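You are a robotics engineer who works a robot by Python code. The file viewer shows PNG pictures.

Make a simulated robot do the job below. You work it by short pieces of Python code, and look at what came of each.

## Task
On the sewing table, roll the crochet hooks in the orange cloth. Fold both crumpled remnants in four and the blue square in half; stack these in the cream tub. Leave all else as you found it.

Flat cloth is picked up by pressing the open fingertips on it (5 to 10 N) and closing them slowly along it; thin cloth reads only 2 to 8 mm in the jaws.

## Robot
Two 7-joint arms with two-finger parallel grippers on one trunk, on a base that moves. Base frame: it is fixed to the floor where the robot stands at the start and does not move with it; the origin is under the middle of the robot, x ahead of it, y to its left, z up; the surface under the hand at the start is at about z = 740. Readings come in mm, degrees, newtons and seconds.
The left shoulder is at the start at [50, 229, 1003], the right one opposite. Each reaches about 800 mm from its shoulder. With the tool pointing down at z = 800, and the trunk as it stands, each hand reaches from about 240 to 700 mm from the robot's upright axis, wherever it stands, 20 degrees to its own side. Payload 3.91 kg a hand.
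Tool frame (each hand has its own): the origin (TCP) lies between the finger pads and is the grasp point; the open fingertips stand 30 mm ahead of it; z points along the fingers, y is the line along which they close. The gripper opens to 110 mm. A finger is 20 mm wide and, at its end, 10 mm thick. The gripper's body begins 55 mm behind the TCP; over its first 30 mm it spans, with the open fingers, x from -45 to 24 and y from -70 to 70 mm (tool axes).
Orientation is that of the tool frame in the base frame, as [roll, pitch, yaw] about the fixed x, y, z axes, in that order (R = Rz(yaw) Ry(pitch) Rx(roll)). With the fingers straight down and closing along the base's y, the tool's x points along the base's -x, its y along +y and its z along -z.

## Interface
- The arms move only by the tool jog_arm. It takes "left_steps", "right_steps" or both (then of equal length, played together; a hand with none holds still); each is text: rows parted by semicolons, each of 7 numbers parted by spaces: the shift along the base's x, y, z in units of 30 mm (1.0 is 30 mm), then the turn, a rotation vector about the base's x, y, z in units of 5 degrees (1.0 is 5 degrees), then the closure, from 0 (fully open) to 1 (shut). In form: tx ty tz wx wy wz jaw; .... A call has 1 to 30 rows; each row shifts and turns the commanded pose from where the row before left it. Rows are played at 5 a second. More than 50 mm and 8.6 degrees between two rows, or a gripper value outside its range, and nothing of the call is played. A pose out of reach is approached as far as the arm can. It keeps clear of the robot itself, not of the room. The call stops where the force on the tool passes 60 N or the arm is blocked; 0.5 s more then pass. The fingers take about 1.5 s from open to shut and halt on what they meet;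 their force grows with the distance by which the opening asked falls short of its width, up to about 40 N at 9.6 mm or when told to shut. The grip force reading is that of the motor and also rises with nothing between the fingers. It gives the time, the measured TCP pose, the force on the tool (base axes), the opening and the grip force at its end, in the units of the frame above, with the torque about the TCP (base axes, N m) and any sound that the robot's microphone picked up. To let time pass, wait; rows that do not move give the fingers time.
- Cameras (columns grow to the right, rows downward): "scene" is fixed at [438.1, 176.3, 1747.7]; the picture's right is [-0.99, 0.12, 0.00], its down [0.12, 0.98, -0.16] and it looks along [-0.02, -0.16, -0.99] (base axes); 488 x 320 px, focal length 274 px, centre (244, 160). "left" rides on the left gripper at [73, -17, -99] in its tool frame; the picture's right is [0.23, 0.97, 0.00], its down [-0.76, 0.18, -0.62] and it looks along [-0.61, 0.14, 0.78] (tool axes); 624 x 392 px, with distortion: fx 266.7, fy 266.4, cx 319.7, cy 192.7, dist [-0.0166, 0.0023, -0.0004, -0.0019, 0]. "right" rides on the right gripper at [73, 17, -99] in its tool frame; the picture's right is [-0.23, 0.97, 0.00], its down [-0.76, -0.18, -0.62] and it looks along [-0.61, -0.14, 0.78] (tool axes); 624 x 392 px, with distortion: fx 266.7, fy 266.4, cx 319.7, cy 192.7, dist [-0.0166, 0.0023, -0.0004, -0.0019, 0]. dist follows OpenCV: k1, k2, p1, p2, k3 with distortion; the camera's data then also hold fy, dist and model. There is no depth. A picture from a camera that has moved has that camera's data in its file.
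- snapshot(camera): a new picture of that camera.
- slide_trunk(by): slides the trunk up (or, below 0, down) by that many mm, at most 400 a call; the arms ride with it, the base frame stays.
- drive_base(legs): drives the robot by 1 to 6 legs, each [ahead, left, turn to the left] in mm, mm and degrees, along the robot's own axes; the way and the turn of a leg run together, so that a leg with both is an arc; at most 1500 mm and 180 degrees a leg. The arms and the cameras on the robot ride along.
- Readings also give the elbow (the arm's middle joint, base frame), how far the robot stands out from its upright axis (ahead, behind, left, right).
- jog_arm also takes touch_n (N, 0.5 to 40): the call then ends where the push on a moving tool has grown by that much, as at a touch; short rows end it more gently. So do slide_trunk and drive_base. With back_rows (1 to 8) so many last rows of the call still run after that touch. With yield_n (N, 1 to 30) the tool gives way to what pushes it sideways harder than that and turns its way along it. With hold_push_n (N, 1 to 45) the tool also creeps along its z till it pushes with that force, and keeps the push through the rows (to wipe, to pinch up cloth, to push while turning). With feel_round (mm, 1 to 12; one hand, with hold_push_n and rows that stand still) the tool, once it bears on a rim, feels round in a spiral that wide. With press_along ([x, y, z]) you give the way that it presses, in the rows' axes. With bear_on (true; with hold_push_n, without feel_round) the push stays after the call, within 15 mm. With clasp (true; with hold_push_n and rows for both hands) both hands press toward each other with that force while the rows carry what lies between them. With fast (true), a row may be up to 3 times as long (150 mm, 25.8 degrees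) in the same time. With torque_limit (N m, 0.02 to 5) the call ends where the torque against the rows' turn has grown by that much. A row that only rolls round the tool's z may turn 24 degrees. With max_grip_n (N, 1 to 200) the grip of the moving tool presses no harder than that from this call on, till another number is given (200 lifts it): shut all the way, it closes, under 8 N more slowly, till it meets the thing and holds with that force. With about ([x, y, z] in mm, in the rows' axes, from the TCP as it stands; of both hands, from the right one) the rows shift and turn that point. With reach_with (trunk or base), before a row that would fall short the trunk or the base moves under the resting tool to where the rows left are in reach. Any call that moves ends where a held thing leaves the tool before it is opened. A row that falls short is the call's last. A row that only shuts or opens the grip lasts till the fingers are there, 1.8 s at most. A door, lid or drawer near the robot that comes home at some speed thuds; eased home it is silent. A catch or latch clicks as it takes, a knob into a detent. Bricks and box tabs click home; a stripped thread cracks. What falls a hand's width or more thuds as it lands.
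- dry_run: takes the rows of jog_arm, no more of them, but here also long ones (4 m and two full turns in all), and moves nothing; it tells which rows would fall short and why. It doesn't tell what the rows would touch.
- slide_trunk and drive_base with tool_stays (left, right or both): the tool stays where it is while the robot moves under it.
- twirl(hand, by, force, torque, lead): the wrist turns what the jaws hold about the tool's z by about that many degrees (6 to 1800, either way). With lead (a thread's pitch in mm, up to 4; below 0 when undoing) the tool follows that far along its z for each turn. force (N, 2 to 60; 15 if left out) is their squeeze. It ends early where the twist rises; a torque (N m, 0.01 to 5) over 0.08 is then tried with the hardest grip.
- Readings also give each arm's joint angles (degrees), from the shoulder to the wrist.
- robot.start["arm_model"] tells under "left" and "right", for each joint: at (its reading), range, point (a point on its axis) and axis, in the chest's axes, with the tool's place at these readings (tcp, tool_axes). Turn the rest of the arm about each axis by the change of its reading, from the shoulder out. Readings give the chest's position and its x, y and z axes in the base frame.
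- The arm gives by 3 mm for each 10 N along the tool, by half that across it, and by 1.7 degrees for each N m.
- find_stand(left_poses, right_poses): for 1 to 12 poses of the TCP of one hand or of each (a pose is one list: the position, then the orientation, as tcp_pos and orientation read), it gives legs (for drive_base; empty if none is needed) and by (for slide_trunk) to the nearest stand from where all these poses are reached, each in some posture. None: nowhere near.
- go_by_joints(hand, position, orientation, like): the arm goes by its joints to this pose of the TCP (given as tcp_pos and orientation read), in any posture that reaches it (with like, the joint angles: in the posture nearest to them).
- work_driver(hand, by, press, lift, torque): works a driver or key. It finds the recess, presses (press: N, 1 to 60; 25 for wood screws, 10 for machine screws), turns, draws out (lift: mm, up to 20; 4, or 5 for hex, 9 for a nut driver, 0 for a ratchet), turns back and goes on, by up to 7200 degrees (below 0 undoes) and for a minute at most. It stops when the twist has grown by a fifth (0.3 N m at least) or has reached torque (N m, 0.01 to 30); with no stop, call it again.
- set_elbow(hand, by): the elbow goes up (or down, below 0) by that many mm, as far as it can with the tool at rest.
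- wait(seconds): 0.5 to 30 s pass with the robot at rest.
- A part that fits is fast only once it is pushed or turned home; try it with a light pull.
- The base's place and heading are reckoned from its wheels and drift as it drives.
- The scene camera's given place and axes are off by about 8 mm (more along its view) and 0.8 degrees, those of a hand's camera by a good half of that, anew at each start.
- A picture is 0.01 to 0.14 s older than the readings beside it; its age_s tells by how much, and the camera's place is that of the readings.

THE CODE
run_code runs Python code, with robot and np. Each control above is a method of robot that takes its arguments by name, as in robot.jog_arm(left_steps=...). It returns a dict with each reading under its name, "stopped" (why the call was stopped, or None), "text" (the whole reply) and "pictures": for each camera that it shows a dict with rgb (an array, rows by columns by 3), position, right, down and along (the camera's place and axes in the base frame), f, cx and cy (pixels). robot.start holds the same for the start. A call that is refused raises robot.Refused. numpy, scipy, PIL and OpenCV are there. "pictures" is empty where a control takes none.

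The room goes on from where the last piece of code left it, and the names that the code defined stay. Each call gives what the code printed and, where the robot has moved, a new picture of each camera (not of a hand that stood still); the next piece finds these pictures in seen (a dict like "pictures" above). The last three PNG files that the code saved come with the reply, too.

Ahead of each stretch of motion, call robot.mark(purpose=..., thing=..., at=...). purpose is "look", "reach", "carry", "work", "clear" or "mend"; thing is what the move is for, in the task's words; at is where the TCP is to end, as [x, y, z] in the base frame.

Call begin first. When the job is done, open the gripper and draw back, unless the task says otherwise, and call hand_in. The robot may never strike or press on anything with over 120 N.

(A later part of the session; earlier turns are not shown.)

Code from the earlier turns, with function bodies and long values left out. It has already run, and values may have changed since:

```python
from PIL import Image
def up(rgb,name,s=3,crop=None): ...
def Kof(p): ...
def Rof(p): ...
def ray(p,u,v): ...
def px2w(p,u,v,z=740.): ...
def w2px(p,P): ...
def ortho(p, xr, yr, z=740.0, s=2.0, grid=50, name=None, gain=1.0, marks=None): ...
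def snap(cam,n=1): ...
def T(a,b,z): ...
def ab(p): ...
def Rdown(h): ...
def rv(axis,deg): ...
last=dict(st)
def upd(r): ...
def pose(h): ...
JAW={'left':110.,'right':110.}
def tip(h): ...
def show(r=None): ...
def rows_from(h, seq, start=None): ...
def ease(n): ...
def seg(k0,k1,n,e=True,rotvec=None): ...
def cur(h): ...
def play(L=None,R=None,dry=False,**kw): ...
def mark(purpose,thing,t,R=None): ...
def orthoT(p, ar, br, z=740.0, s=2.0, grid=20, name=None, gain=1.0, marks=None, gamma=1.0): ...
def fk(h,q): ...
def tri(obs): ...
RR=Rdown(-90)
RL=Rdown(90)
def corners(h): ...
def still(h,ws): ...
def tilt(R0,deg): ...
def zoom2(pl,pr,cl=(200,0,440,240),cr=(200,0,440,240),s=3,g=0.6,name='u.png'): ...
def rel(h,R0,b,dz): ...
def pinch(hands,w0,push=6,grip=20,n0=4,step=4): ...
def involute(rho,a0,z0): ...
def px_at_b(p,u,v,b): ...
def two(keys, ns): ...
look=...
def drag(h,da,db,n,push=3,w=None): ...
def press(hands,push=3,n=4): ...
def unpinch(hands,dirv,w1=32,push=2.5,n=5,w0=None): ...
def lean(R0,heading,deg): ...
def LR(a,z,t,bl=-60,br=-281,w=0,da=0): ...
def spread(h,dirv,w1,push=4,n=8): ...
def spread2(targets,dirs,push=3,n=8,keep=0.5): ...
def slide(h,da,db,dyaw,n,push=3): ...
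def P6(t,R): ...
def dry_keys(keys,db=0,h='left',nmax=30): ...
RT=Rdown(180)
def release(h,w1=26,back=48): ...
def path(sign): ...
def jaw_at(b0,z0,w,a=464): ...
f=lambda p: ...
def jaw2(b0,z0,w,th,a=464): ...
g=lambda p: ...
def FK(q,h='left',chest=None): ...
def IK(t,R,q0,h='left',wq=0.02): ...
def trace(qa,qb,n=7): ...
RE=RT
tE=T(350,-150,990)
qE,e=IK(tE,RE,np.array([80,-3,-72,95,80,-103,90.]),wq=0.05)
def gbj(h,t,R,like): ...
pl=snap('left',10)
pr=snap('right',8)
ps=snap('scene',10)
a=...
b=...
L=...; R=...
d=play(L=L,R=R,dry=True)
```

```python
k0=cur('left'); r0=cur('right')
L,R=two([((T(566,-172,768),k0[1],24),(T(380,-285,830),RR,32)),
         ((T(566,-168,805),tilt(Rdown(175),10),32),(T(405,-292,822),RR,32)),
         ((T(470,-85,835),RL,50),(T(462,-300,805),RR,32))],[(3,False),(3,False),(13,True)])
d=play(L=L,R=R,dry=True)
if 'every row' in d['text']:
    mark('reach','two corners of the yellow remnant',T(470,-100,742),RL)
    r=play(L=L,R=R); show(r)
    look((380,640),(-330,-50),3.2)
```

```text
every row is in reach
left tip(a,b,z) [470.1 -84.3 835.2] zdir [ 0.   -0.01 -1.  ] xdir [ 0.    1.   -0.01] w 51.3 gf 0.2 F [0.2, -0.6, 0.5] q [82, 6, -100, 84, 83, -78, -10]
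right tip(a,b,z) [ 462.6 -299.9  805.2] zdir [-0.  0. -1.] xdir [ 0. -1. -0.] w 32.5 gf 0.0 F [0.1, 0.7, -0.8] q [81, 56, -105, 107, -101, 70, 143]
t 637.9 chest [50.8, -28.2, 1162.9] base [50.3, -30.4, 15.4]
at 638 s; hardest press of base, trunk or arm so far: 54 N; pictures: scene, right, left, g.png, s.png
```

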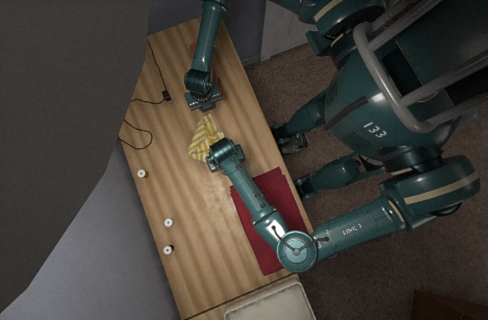

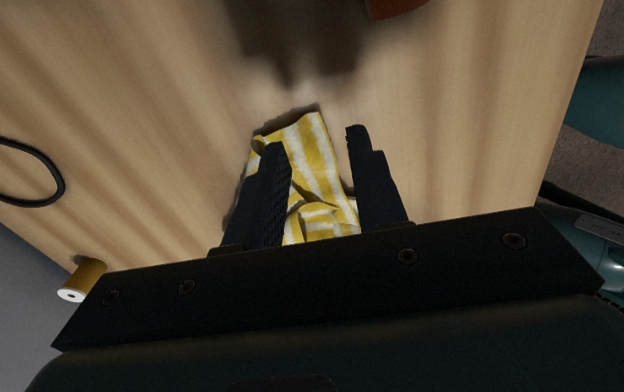

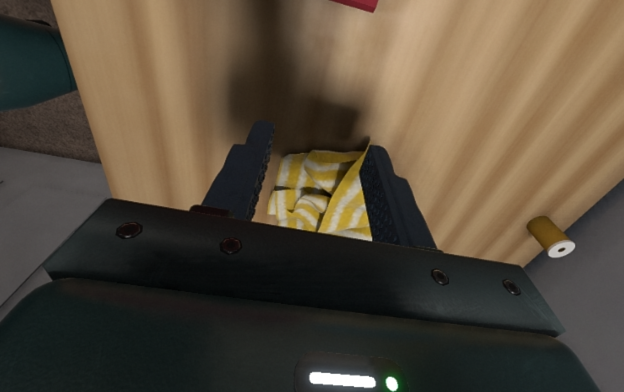

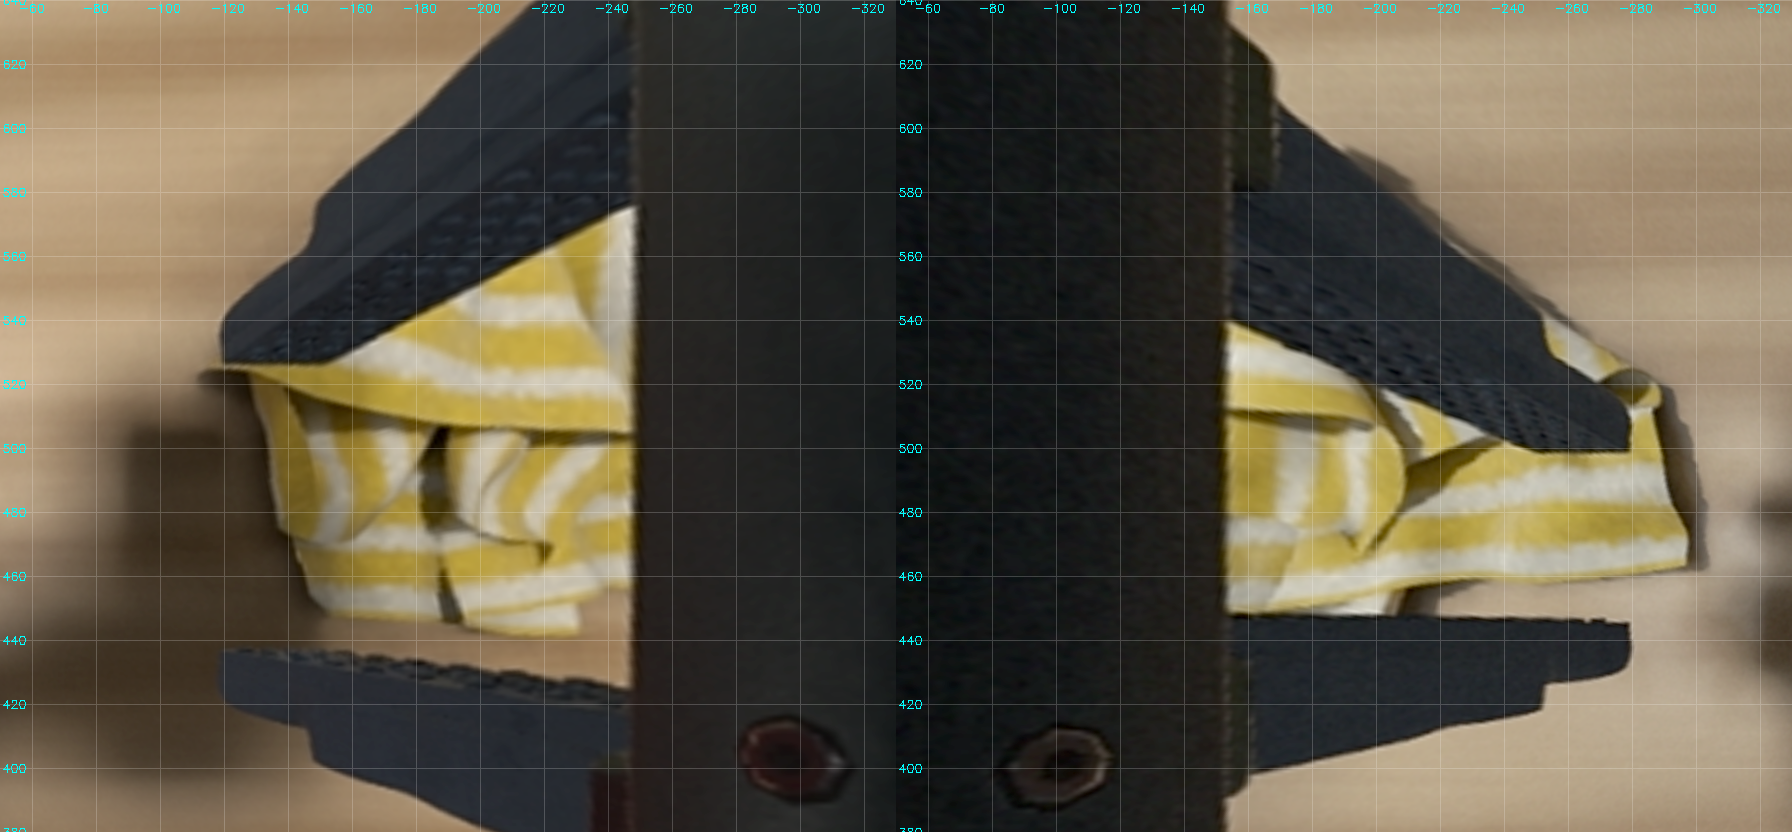

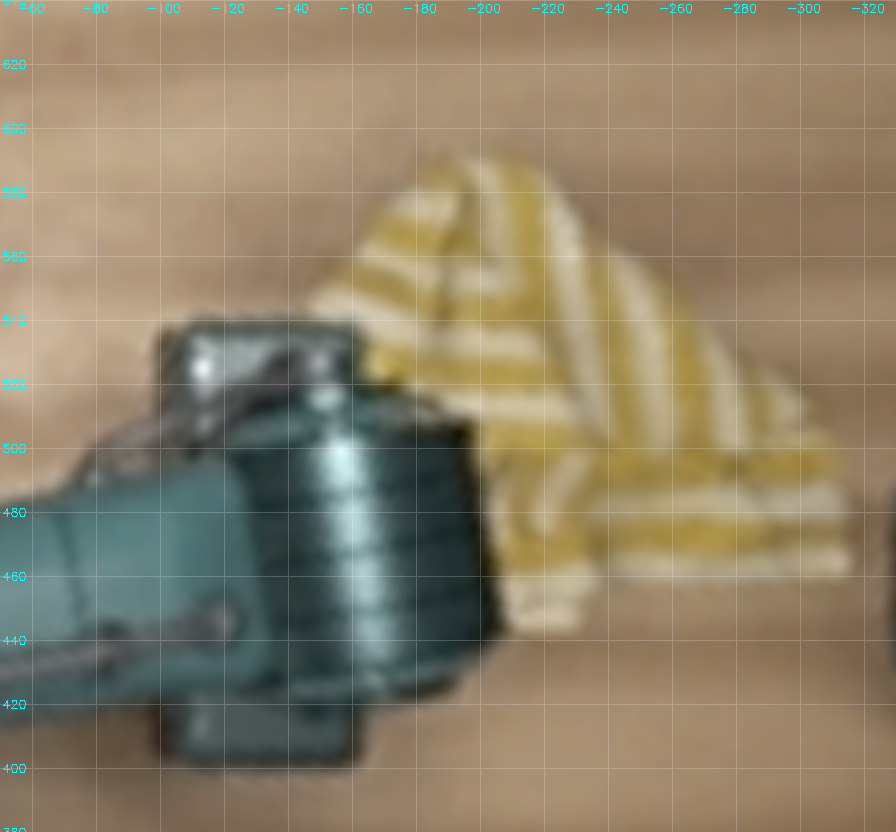

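```python
L,R=two([((T(458,-152,772),RL,0),(T(473,-285,768),RR,32)),((T(457,-158,744),RL,0),(T(474,-284,741),RR,32))],[(6,True),(3,True)])
d=play(L=L,R=R,dry=True)
if 'every row' in d['text']:
    r=play(L=L,R=R); r=press(['left','right'],6,5); show(r)
    pl,pr=snap('left',3),snap('right',3)
    Image.fromarray(np.hstack([orthoT(pl,(400,560),(-230,-90),z=741,s=6,gamma=0.7),orthoT(pr,(400,560),(-340,-200),z=736,s=6,gamma=0.7)])).save('g.png')
```

```text
every row is in reach
left tip(a,b,z) [ 456.8 -158.7  739.4] zdir [-0.01  0.   -1.  ] xdir [0. 1. 0.] w 0.0 gf 20.2 F [-0.6, 0.8, 7.1] q [70, -11, -105, 61, 78, -72, -14]
right tip(a,b,z) [ 474.3 -283.8  737.3] zdir [ 0. -0. -1.] xdir [-0.01 -1.    0.  ] w 29.9 gf 0.5 F [-0.4, -0.7, 6.8] q [75, 48, -108, 97, -105, 62, 145]
t 641.3 chest [49.9, -28.2, 1163.6] base [50.3, -30.4, 15.4]
at 641 s; hardest press of base, trunk or arm so far: 54 N; pictures: scene, right, left, g.png
```

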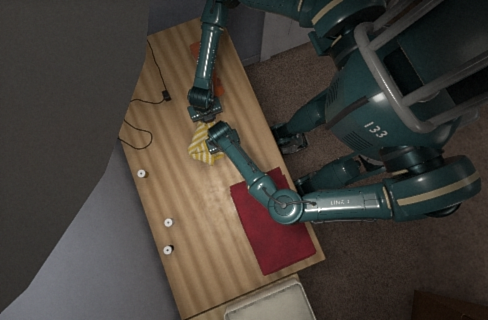

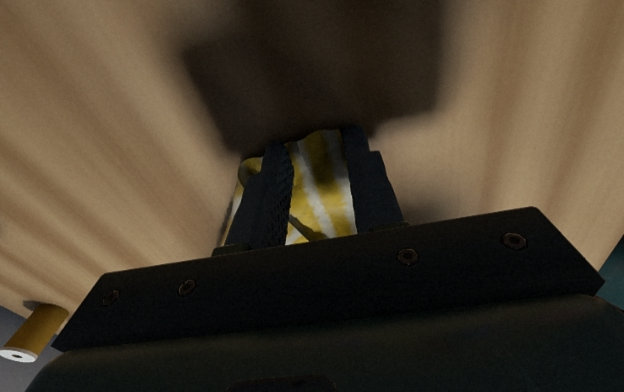

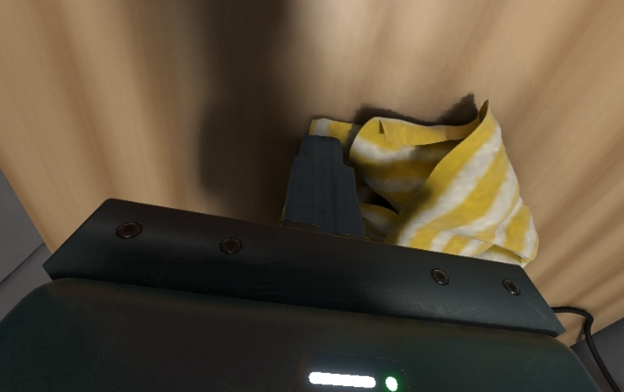

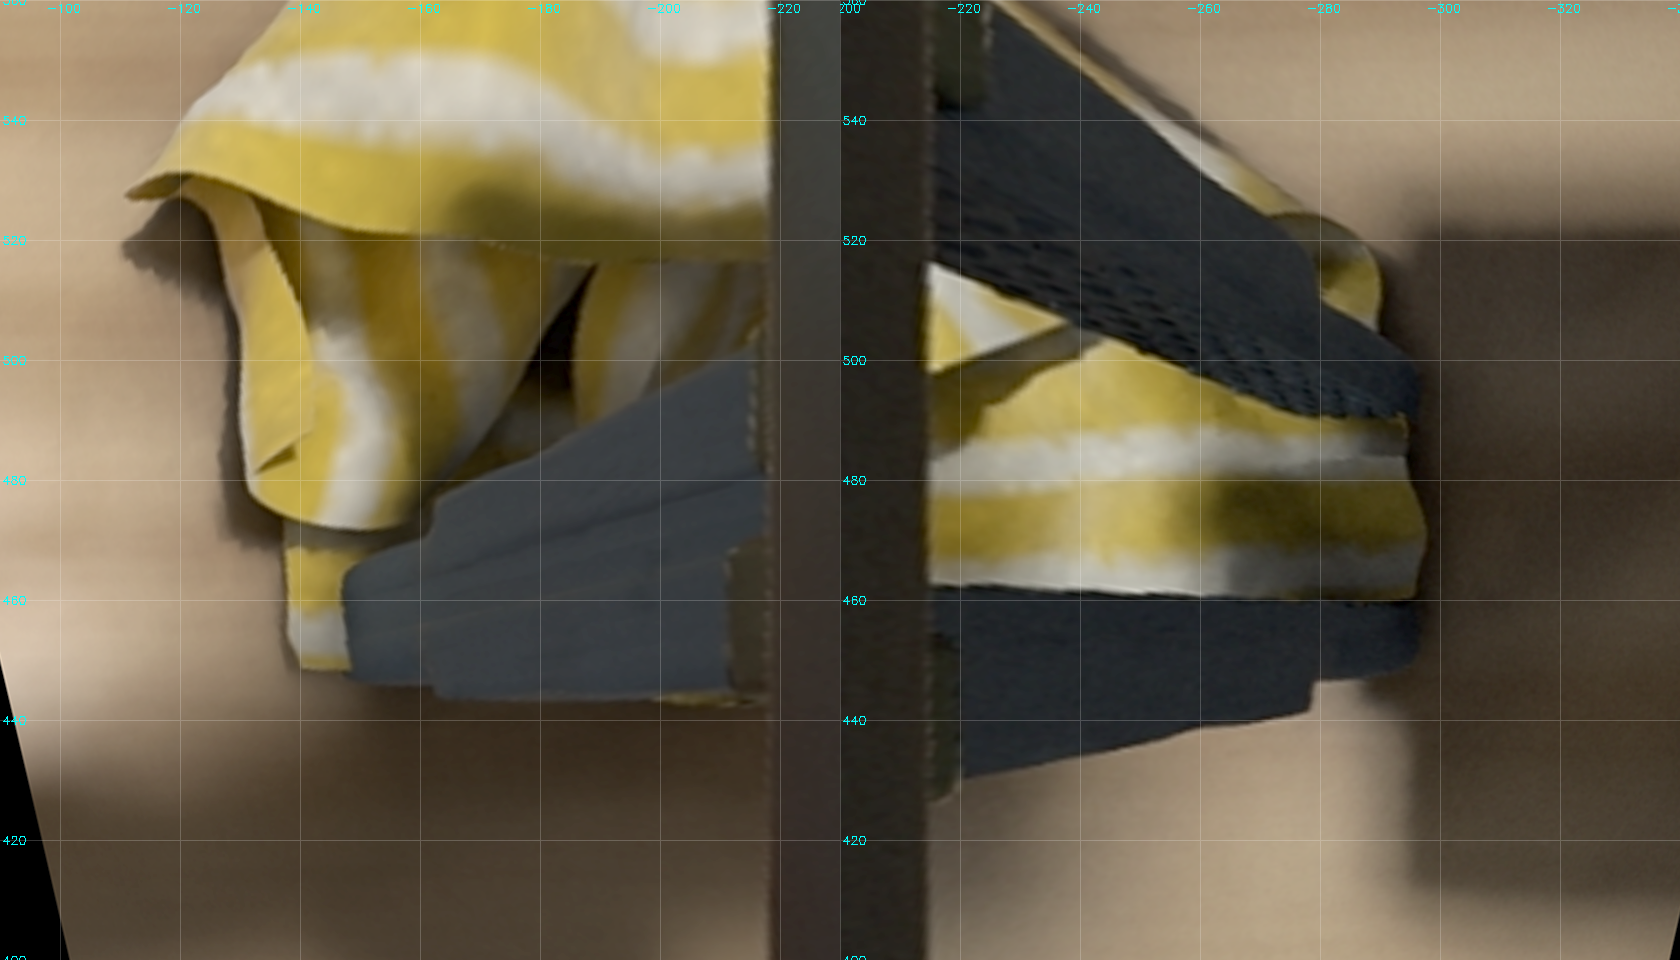

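```python
mark('mend','spread the yellow remnant',T(437,-92,739))
ws=[27,23,19,15,11,0,0,0,0,0]
dv=T(-20,68,0)/10/30
ls='; '.join('%.4f %.4f 0 0 0 0 1'%(dv[0],dv[1]) for i in range(10))
r=upd(robot.jog_arm(right_steps=still('right',ws),left_steps=ls,hold_push_n=6,max_grip_n=25)); JAW['right']=0; show(r)
pl,pr=snap('left',3),snap('right',3)
Image.fromarray(np.hstack([orthoT(pl,(400,560),(-190,-50),z=741,s=6,gamma=0.7),orthoT(pr,(400,560),(-340,-200),z=736,s=6,gamma=0.7)])).save('g.png')
```

```text
left tip(a,b,z) [437.2 -92.4 739.4] zdir [-0.   -0.01 -1.  ] xdir [ 0.    1.   -0.01] w 0.0 gf 19.9 F [1.5, -1.4, 5.5] q [72, 3, -106, 80, 74, -71, -8]
right tip(a,b,z) [ 474.4 -283.5  737.3] zdir [ 0.01 -0.   -1.  ] xdir [-0. -1.  0.] w 1.7 gf 24.5 F [-0.8, 1.0, 6.1] q [75, 48, -108, 97, -106, 62, 145]
t 643.7 chest [50.0, -28.3, 1163.4] base [50.3, -30.4, 15.4]
at 644 s; hardest press of base, trunk or arm so far: 54 N; pictures: scene, right, left, g.png
```

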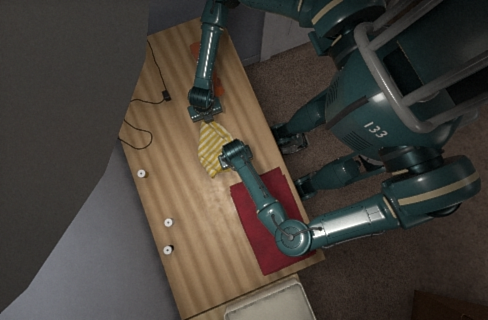

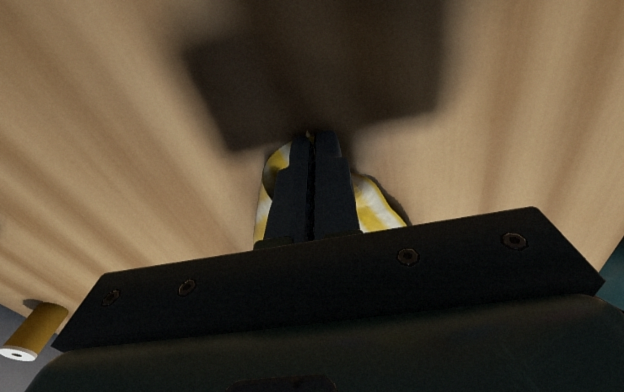

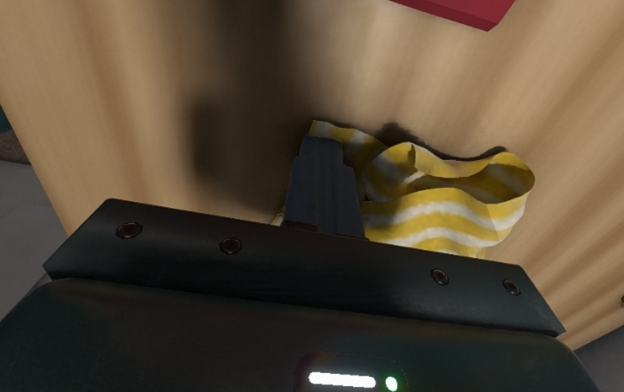

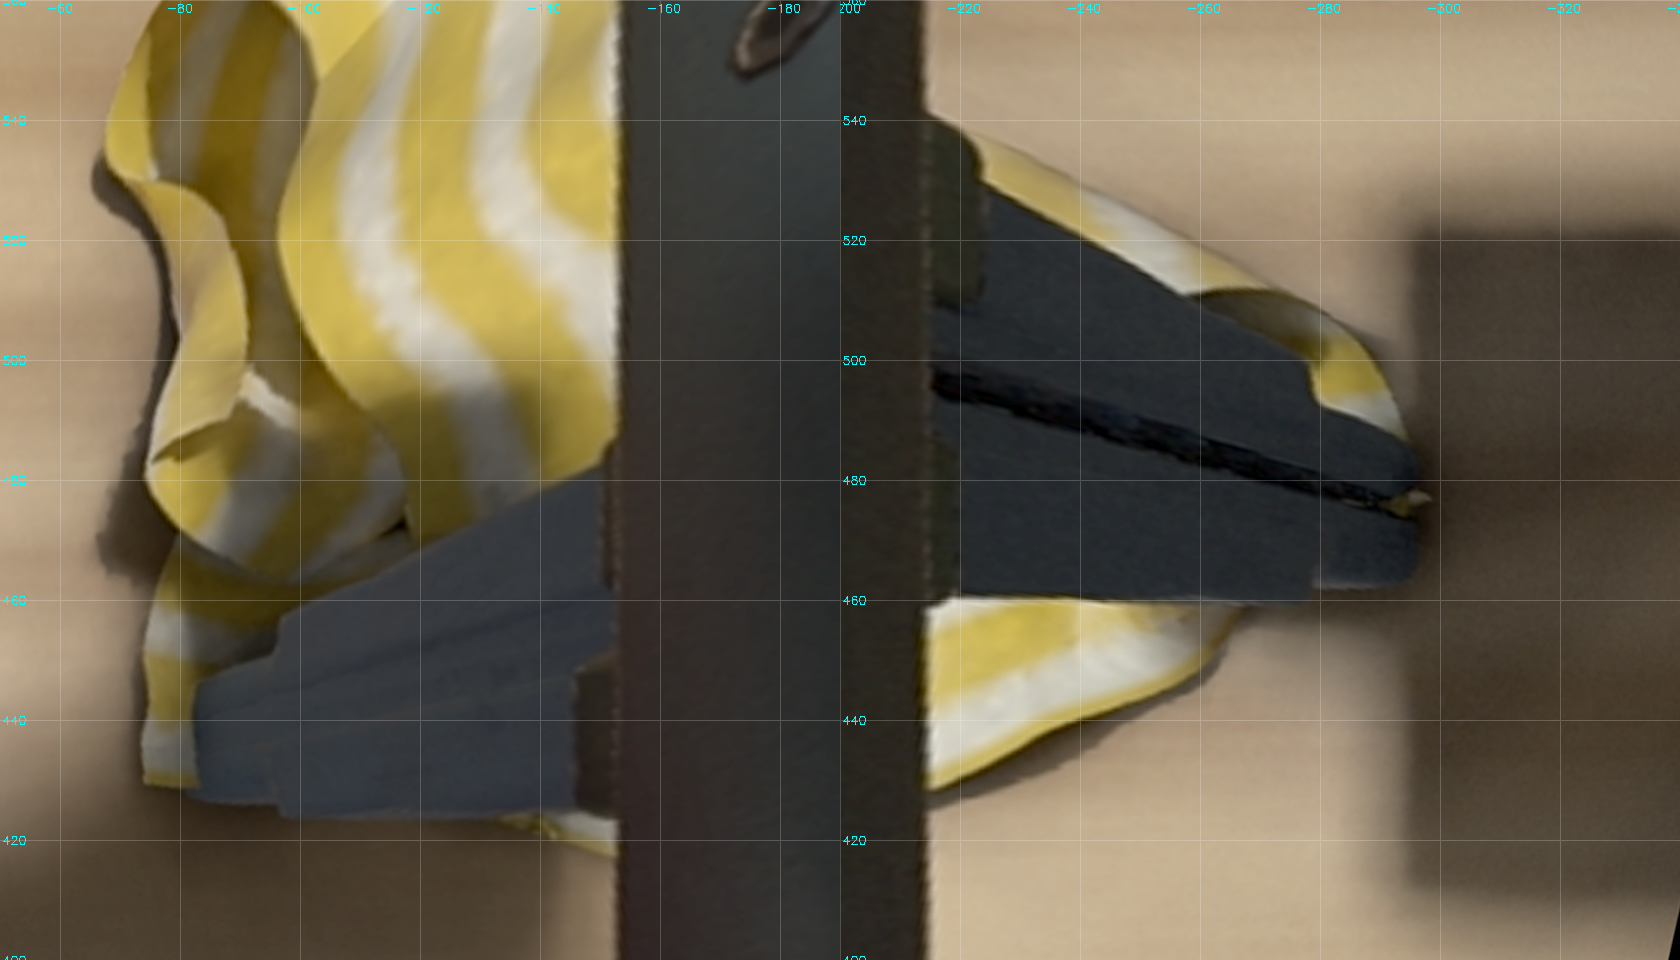

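```python
mark('reach','left corner of the yellow remnant',T(441,-85,739),RL)
k0=cur('left')
rows=[(T(437.5,-92,746),RL,0),(T(439,-89,747),RL,14),(T(440.5,-86,747),RL,24),(T(441,-85,746.5),RL,31),(T(441,-85,745),RL,31),(T(441,-85,742),RL,31)]
r=play(L=rows); r=press(['left'],6,4); show(r)
pl=snap('left',3); orthoT(pl,(400,520),(-160,-50),z=741,s=7,gamma=0.6,name='g.png');
```

```text
left tip(a,b,z) [440.7 -84.  739.2] zdir [ 0.01  0.01 -1.  ] xdir [-0.01  1.    0.01] w 31.0 gf 0.1 F [-1.1, 0.3, 6.4] q [72, 4, -106, 81, 74, -71, -7]
right tip(a,b,z) [ 474.4 -283.5  737.3] zdir [ 0.01 -0.   -1.  ] xdir [-0. -1.  0.] w 1.7 gf 24.5 F [-0.5, 0.6, 6.0] q [75, 48, -108, 97, -106, 62, 145]
t 646.4 chest [49.9, -28.3, 1163.5] base [50.3, -30.4, 15.4]
at 646 s; hardest press of base, trunk or arm so far: 54 N; pictures: scene, left, g.png
```

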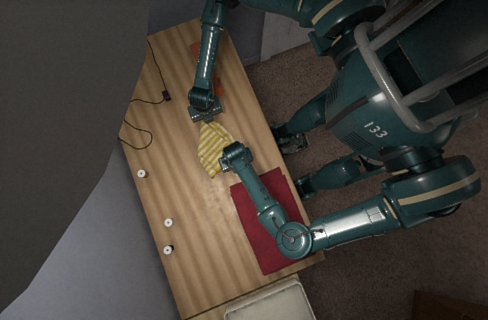

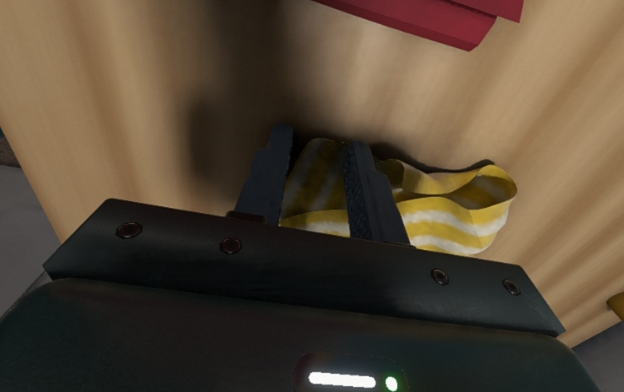

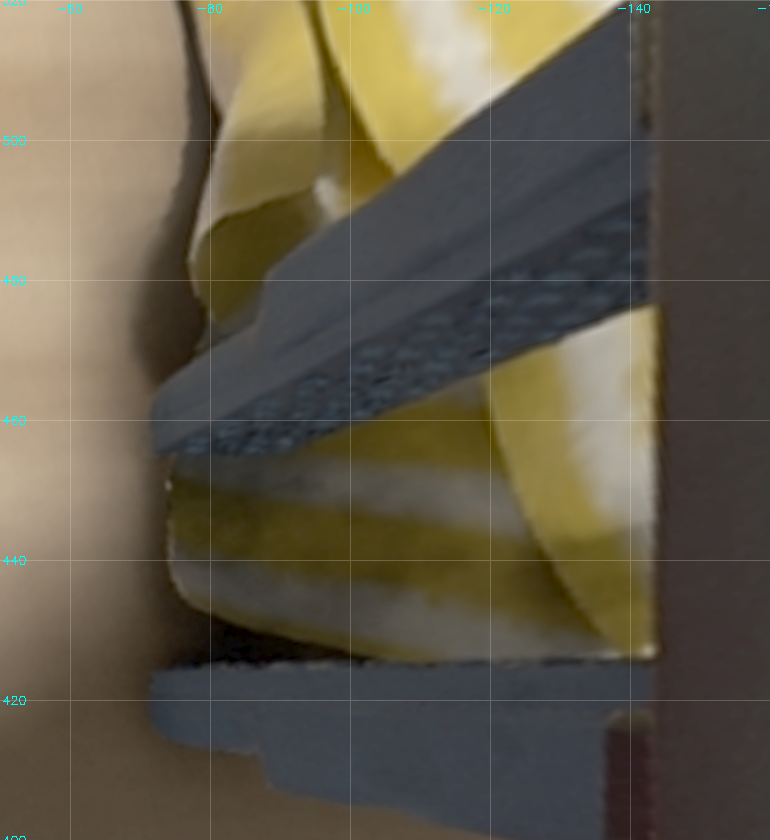

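```python
r=upd(robot.jog_arm(left_steps=still('left',[27,23,19,15,11,0]),hold_push_n=6,max_grip_n=25)); JAW['left']=0; show(r)
pl=snap('left',3); orthoT(pl,(400,520),(-160,-50),z=741,s=7,gamma=0.6,name='g.png');
```

```text
left tip(a,b,z) [441.6 -84.5 739.3] zdir [ 0.01  0.01 -1.  ] xdir [-0.01  1.    0.01] w 1.7 gf 24.1 F [1.1, 0.5, 8.3] q [72, 4, -106, 81, 74, -71, -7]
right tip(a,b,z) [ 474.4 -283.5  737.3] zdir [ 0.01 -0.   -1.  ] xdir [-0. -1.  0.] w 1.7 gf 24.1 F [-0.5, 0.7, 5.7] q [75, 48, -108, 97, -106, 62, 145]
t 649.4 chest [49.9, -28.3, 1163.5] base [50.3, -30.4, 15.4]
at 649 s; hardest press of base, trunk or arm so far: 54 N; pictures: scene, left, g.png
```

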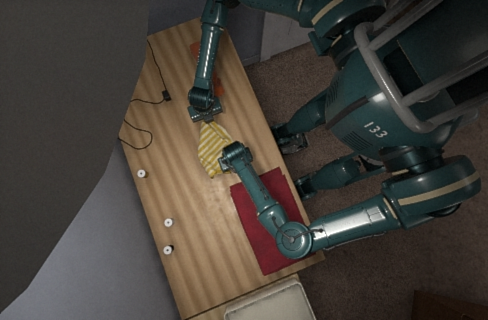

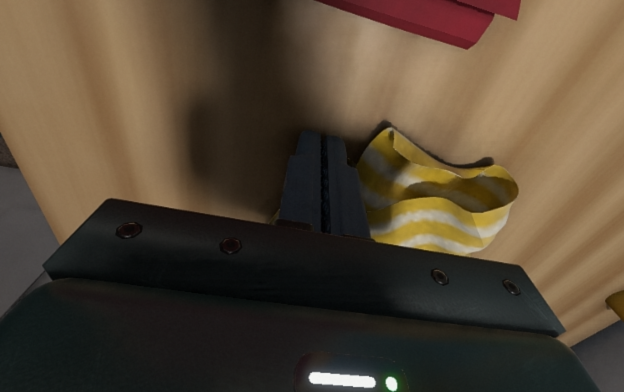

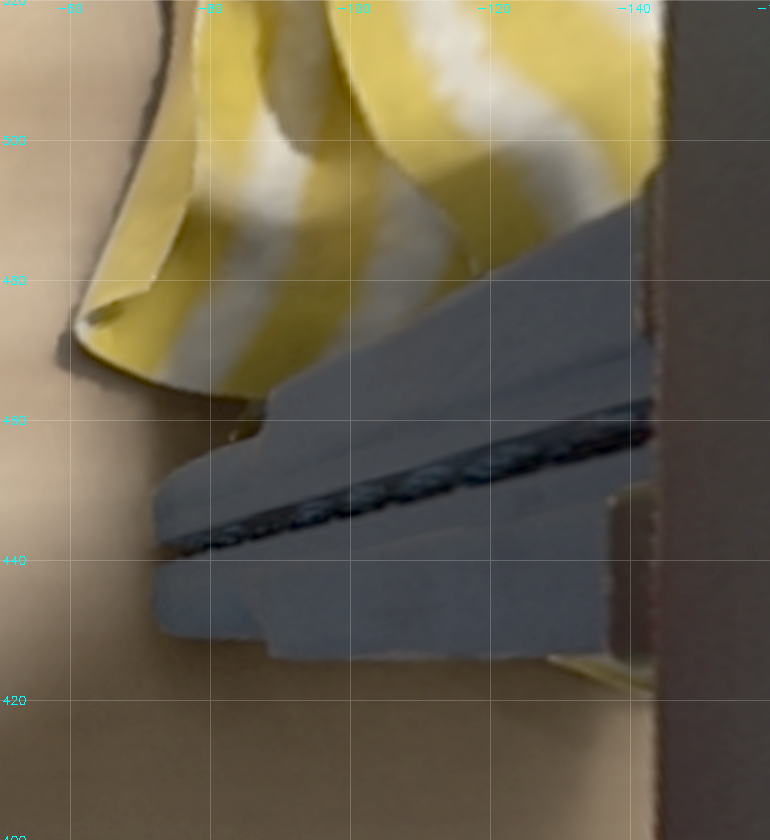

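```python
L,R=two([((T(465,-82,790),RL,0),(T(487,-284,788),RR,0)),
         ((T(515,-76,900),tilt(RL,4),0),(T(520,-282,898),tilt(RR,4),0)),
         ((T(580,-71,975),tilt(RL,9),0),(T(580,-281,973),tilt(RR,9),0)),
         ((T(605,-69,1000),tilt(RL,10),0),(T(605,-281,998),tilt(RR,10),0))],[(4,False),(6,False),(5,False),(4,False)])
d=play(L=L,R=R,dry=True)
if 'every row' in d['text']:
    mark('mend','lift and spread the yellow remnant',L[-1][0],L[-1][1])
    r=play(L=L,R=R); show(r)
    pl,pr,ps=snap('left',2),snap('right',2),snap('scene',4)
    a=Image.fromarray((255*(pl['rgb'][0:240,200:420]/255.)**0.6).astype(np.uint8)).resize((825,900),Image.LANCZOS)
    b=Image.fromarray((255*(pr['rgb'][0:240,220:440]/255.)**0.55).astype(np.uint8)).resize((825,900),Image.LANCZOS)
    Image.fromarray(np.hstack([a,b])).save('w1.png')
    Image.fromarray((255*(ps['rgb'][70:190,140:250]/255.)**0.7).astype(np.uint8)).resize((880,960),Image.LANCZOS).save('s.png')
```

```text
every row is in reach
left tip(a,b,z) [603.7 -67.5 996.7] zdir [ 0.17  0.   -0.99] xdir [-0.  1.  0.] w 1.7 gf 24.5 F [0.1, -0.9, 0.2] q [95, 2, -89, 62, 86, -89, -30]
right tip(a,b,z) [ 604.5 -281.   994.5] zdir [ 0.17  0.   -0.99] xdir [ 0. -1. -0.] w 1.7 gf 24.5 F [0.2, 0.2, -0.5] q [98, 44, -93, 85, -91, 85, 132]
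t 653.7 chest [50.7, -28.4, 1165.8] base [50.3, -30.4, 15.4]
at 656 s; hardest press of base, trunk or arm so far: 54 N; pictures: scene, right, left, w1.png, s.png
```

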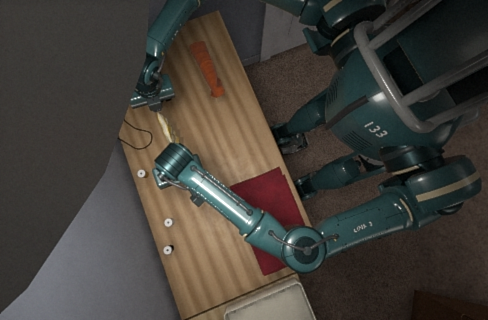

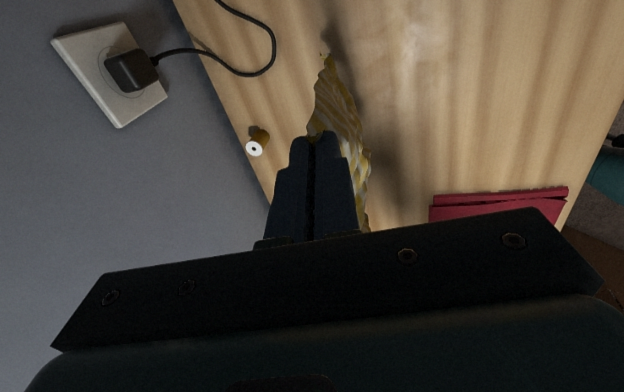

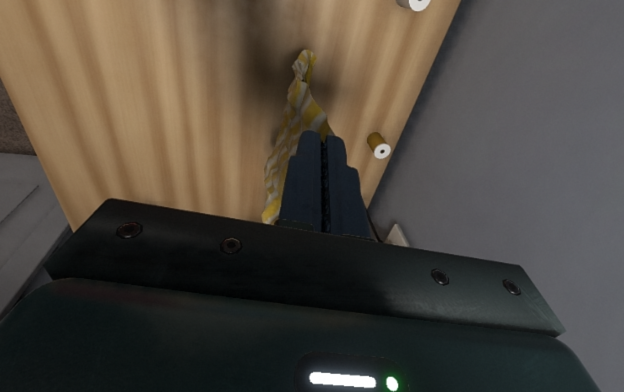

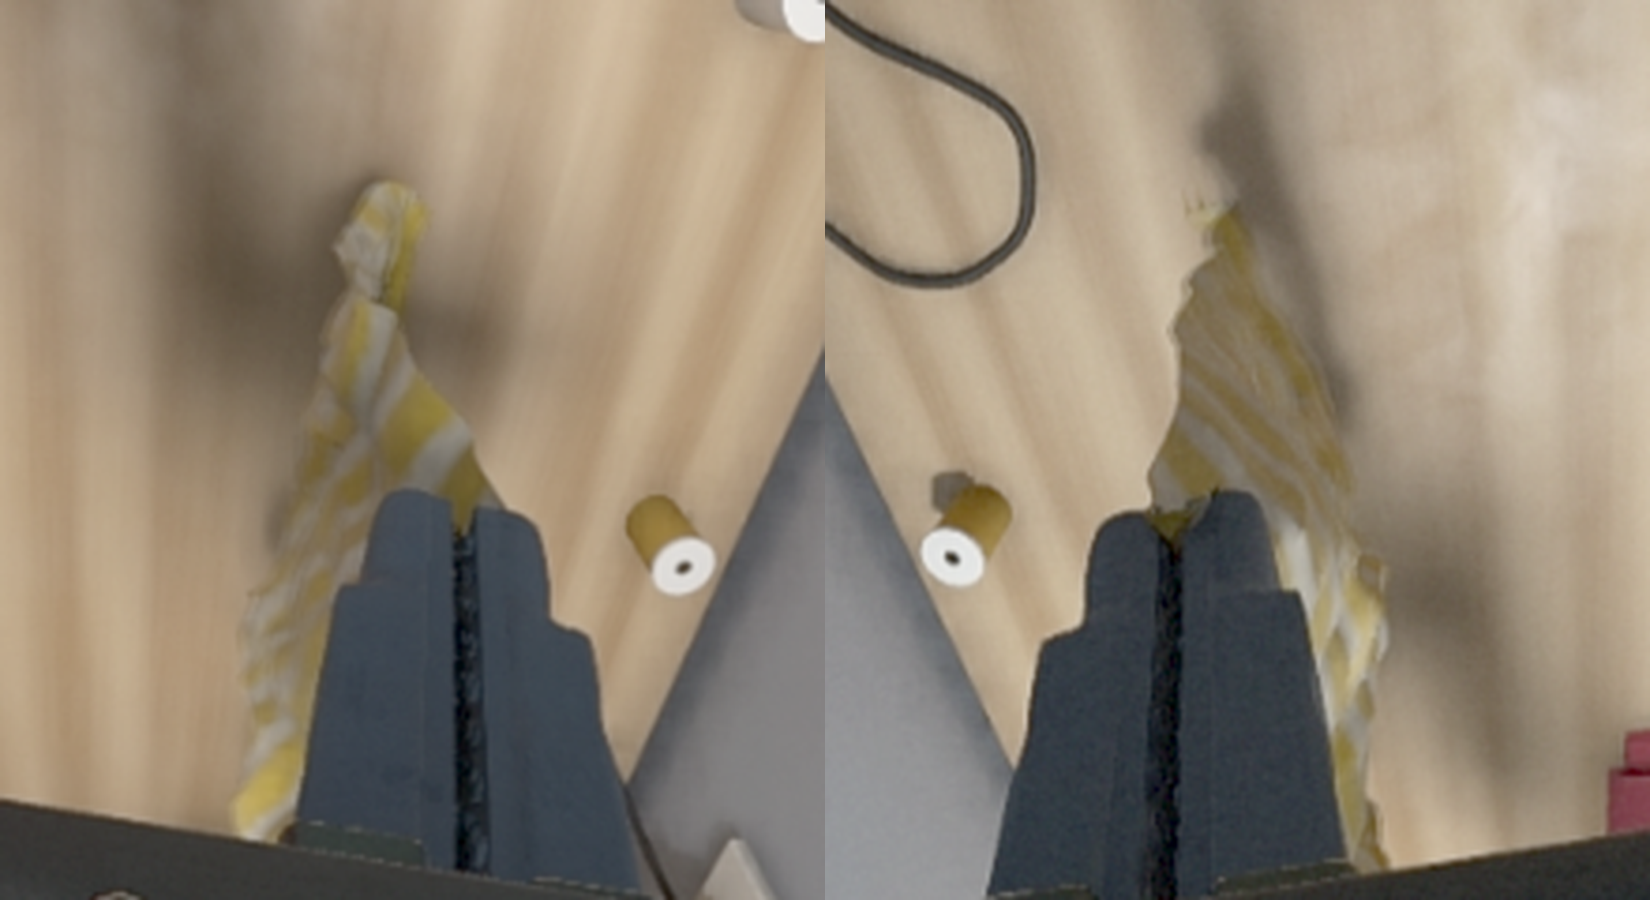

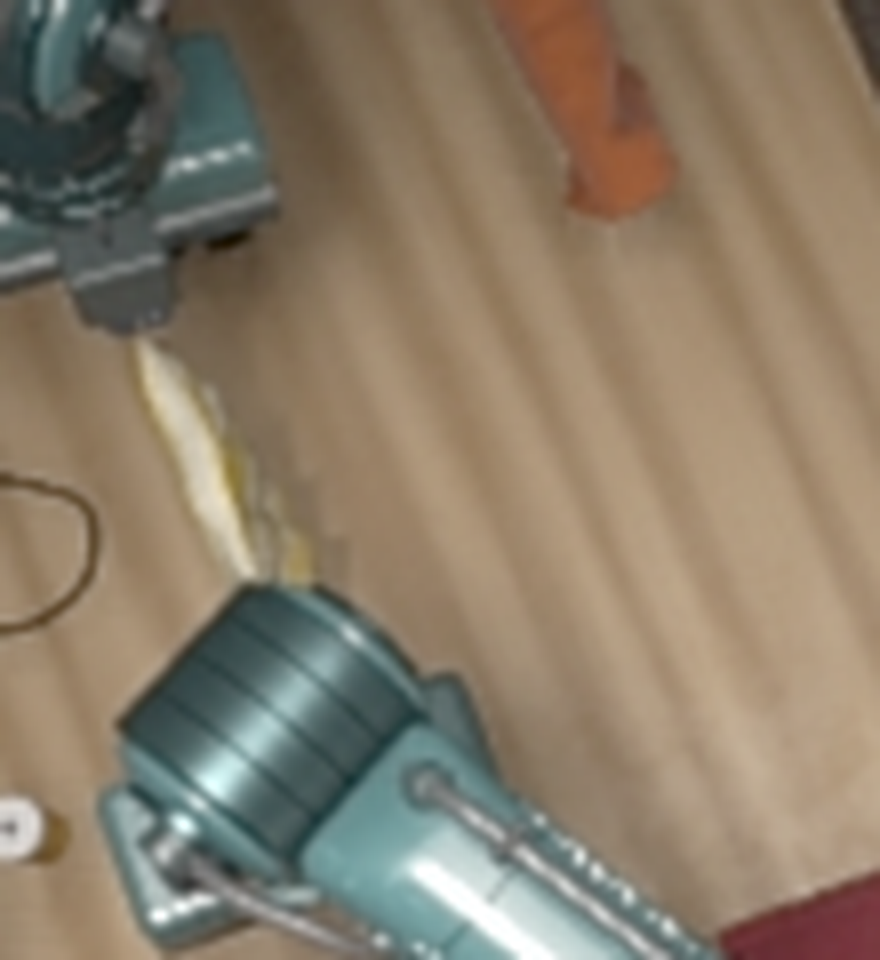

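```python
robot.wait(seconds=1.5)
pl,pr=snap('left',3),snap('right',3)
a=Image.fromarray((255*np.clip(pl['rgb'][30:150,260:350]/200.,0,1)**0.7).astype(np.uint8)).resize((810,1080),Image.LANCZOS)
b=Image.fromarray((255*np.clip(pr['rgb'][30:150,290:380]/200.,0,1)**0.6).astype(np.uint8)).resize((810,1080),Image.LANCZOS)
Image.fromarray(np.hstack([a,b])).save('w1.png'); HL,HR=pl,pr
```

```text
at 657 s; hardest press of base, trunk or arm so far: 54 N; pictures: scene, w1.png
```

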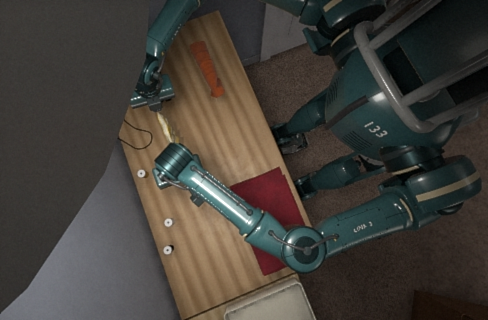

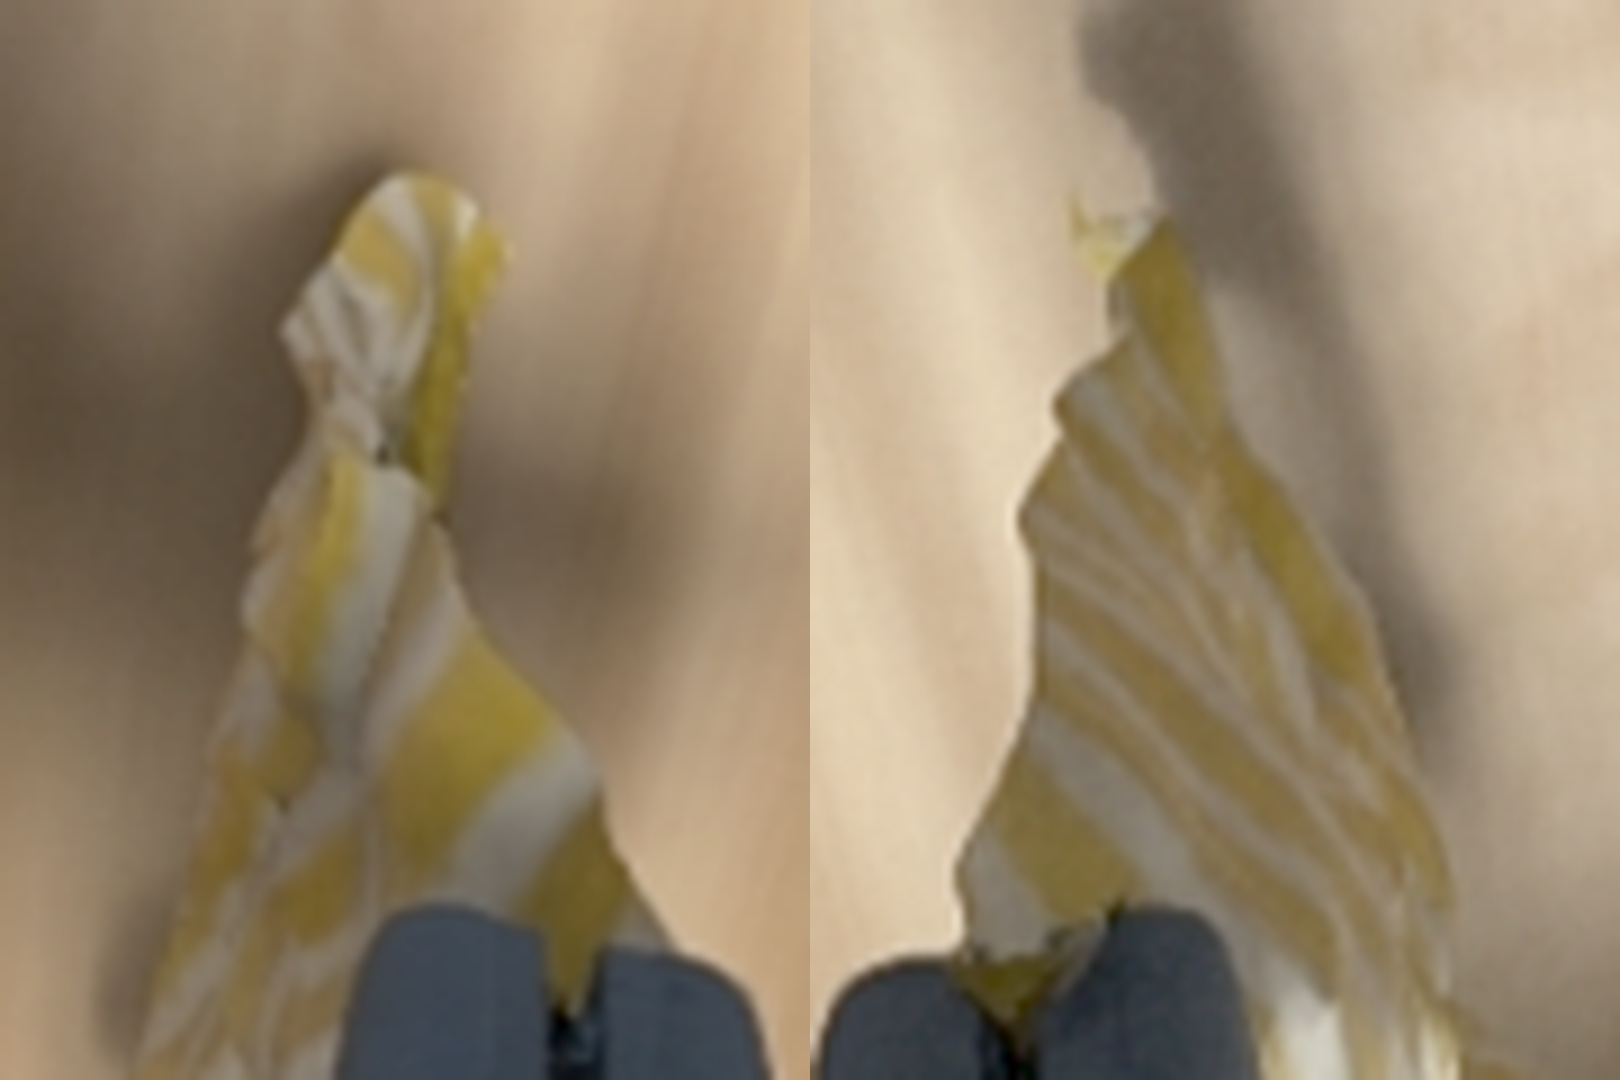

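```python
def LR(a,z,t,bl=-67,br=-281,w=0): return ((T(a,bl,z+2),tilt(RL,t),w),(T(a,br,z),tilt(RR,t),w))
L,R=two([LR(604,974,11),LR(580,958,11),LR(520,940,11),LR(465,900,11),LR(410,848,11),LR(362,808,10)],[(2,False),(3,False),(5,False),(4,False),(4,False),(5,False)])
d=play(L=L,R=R,dry=True)
if 'every row' in d['text']:
    mark('work','lay the yellow remnant flat',L[-1][0],L[-1][1])
    r=play(L=L,R=R); show(r); print('elbows',[np.round(ab(np.array(last[h+'_elbow']))) for h in ('left','right')])
    look((320,620),(-330,-20),2.8,3)
```

```text
every row is in reach
left tip(a,b,z) [361.9 -67.6 809.7] zdir [ 0.18 -0.   -0.98] xdir [ 0.01  1.   -0.  ] w 1.7 gf 24.4 F [0.1, -0.9, 0.5] q [80, 8, -108, 112, 63, -79, 19]
right tip(a,b,z) [ 361.1 -280.9  807.5] zdir [ 0.17  0.   -0.98] xdir [-0. -1. -0.] w 1.7 gf 24.6 F [0.4, 0.7, -0.3] q [79, 67, -112, 135, -128, 69, 168]
t 662.1 chest [50.9, -28.3, 1164.0] base [50.3, -30.4, 15.4]
elbows [array([ 394.,  216., 1103.]), array([ 229., -547., 1130.])]
at 662 s; hardest press of base, trunk or arm so far: 54 N; pictures: scene, right, left, g.png, s.png
```

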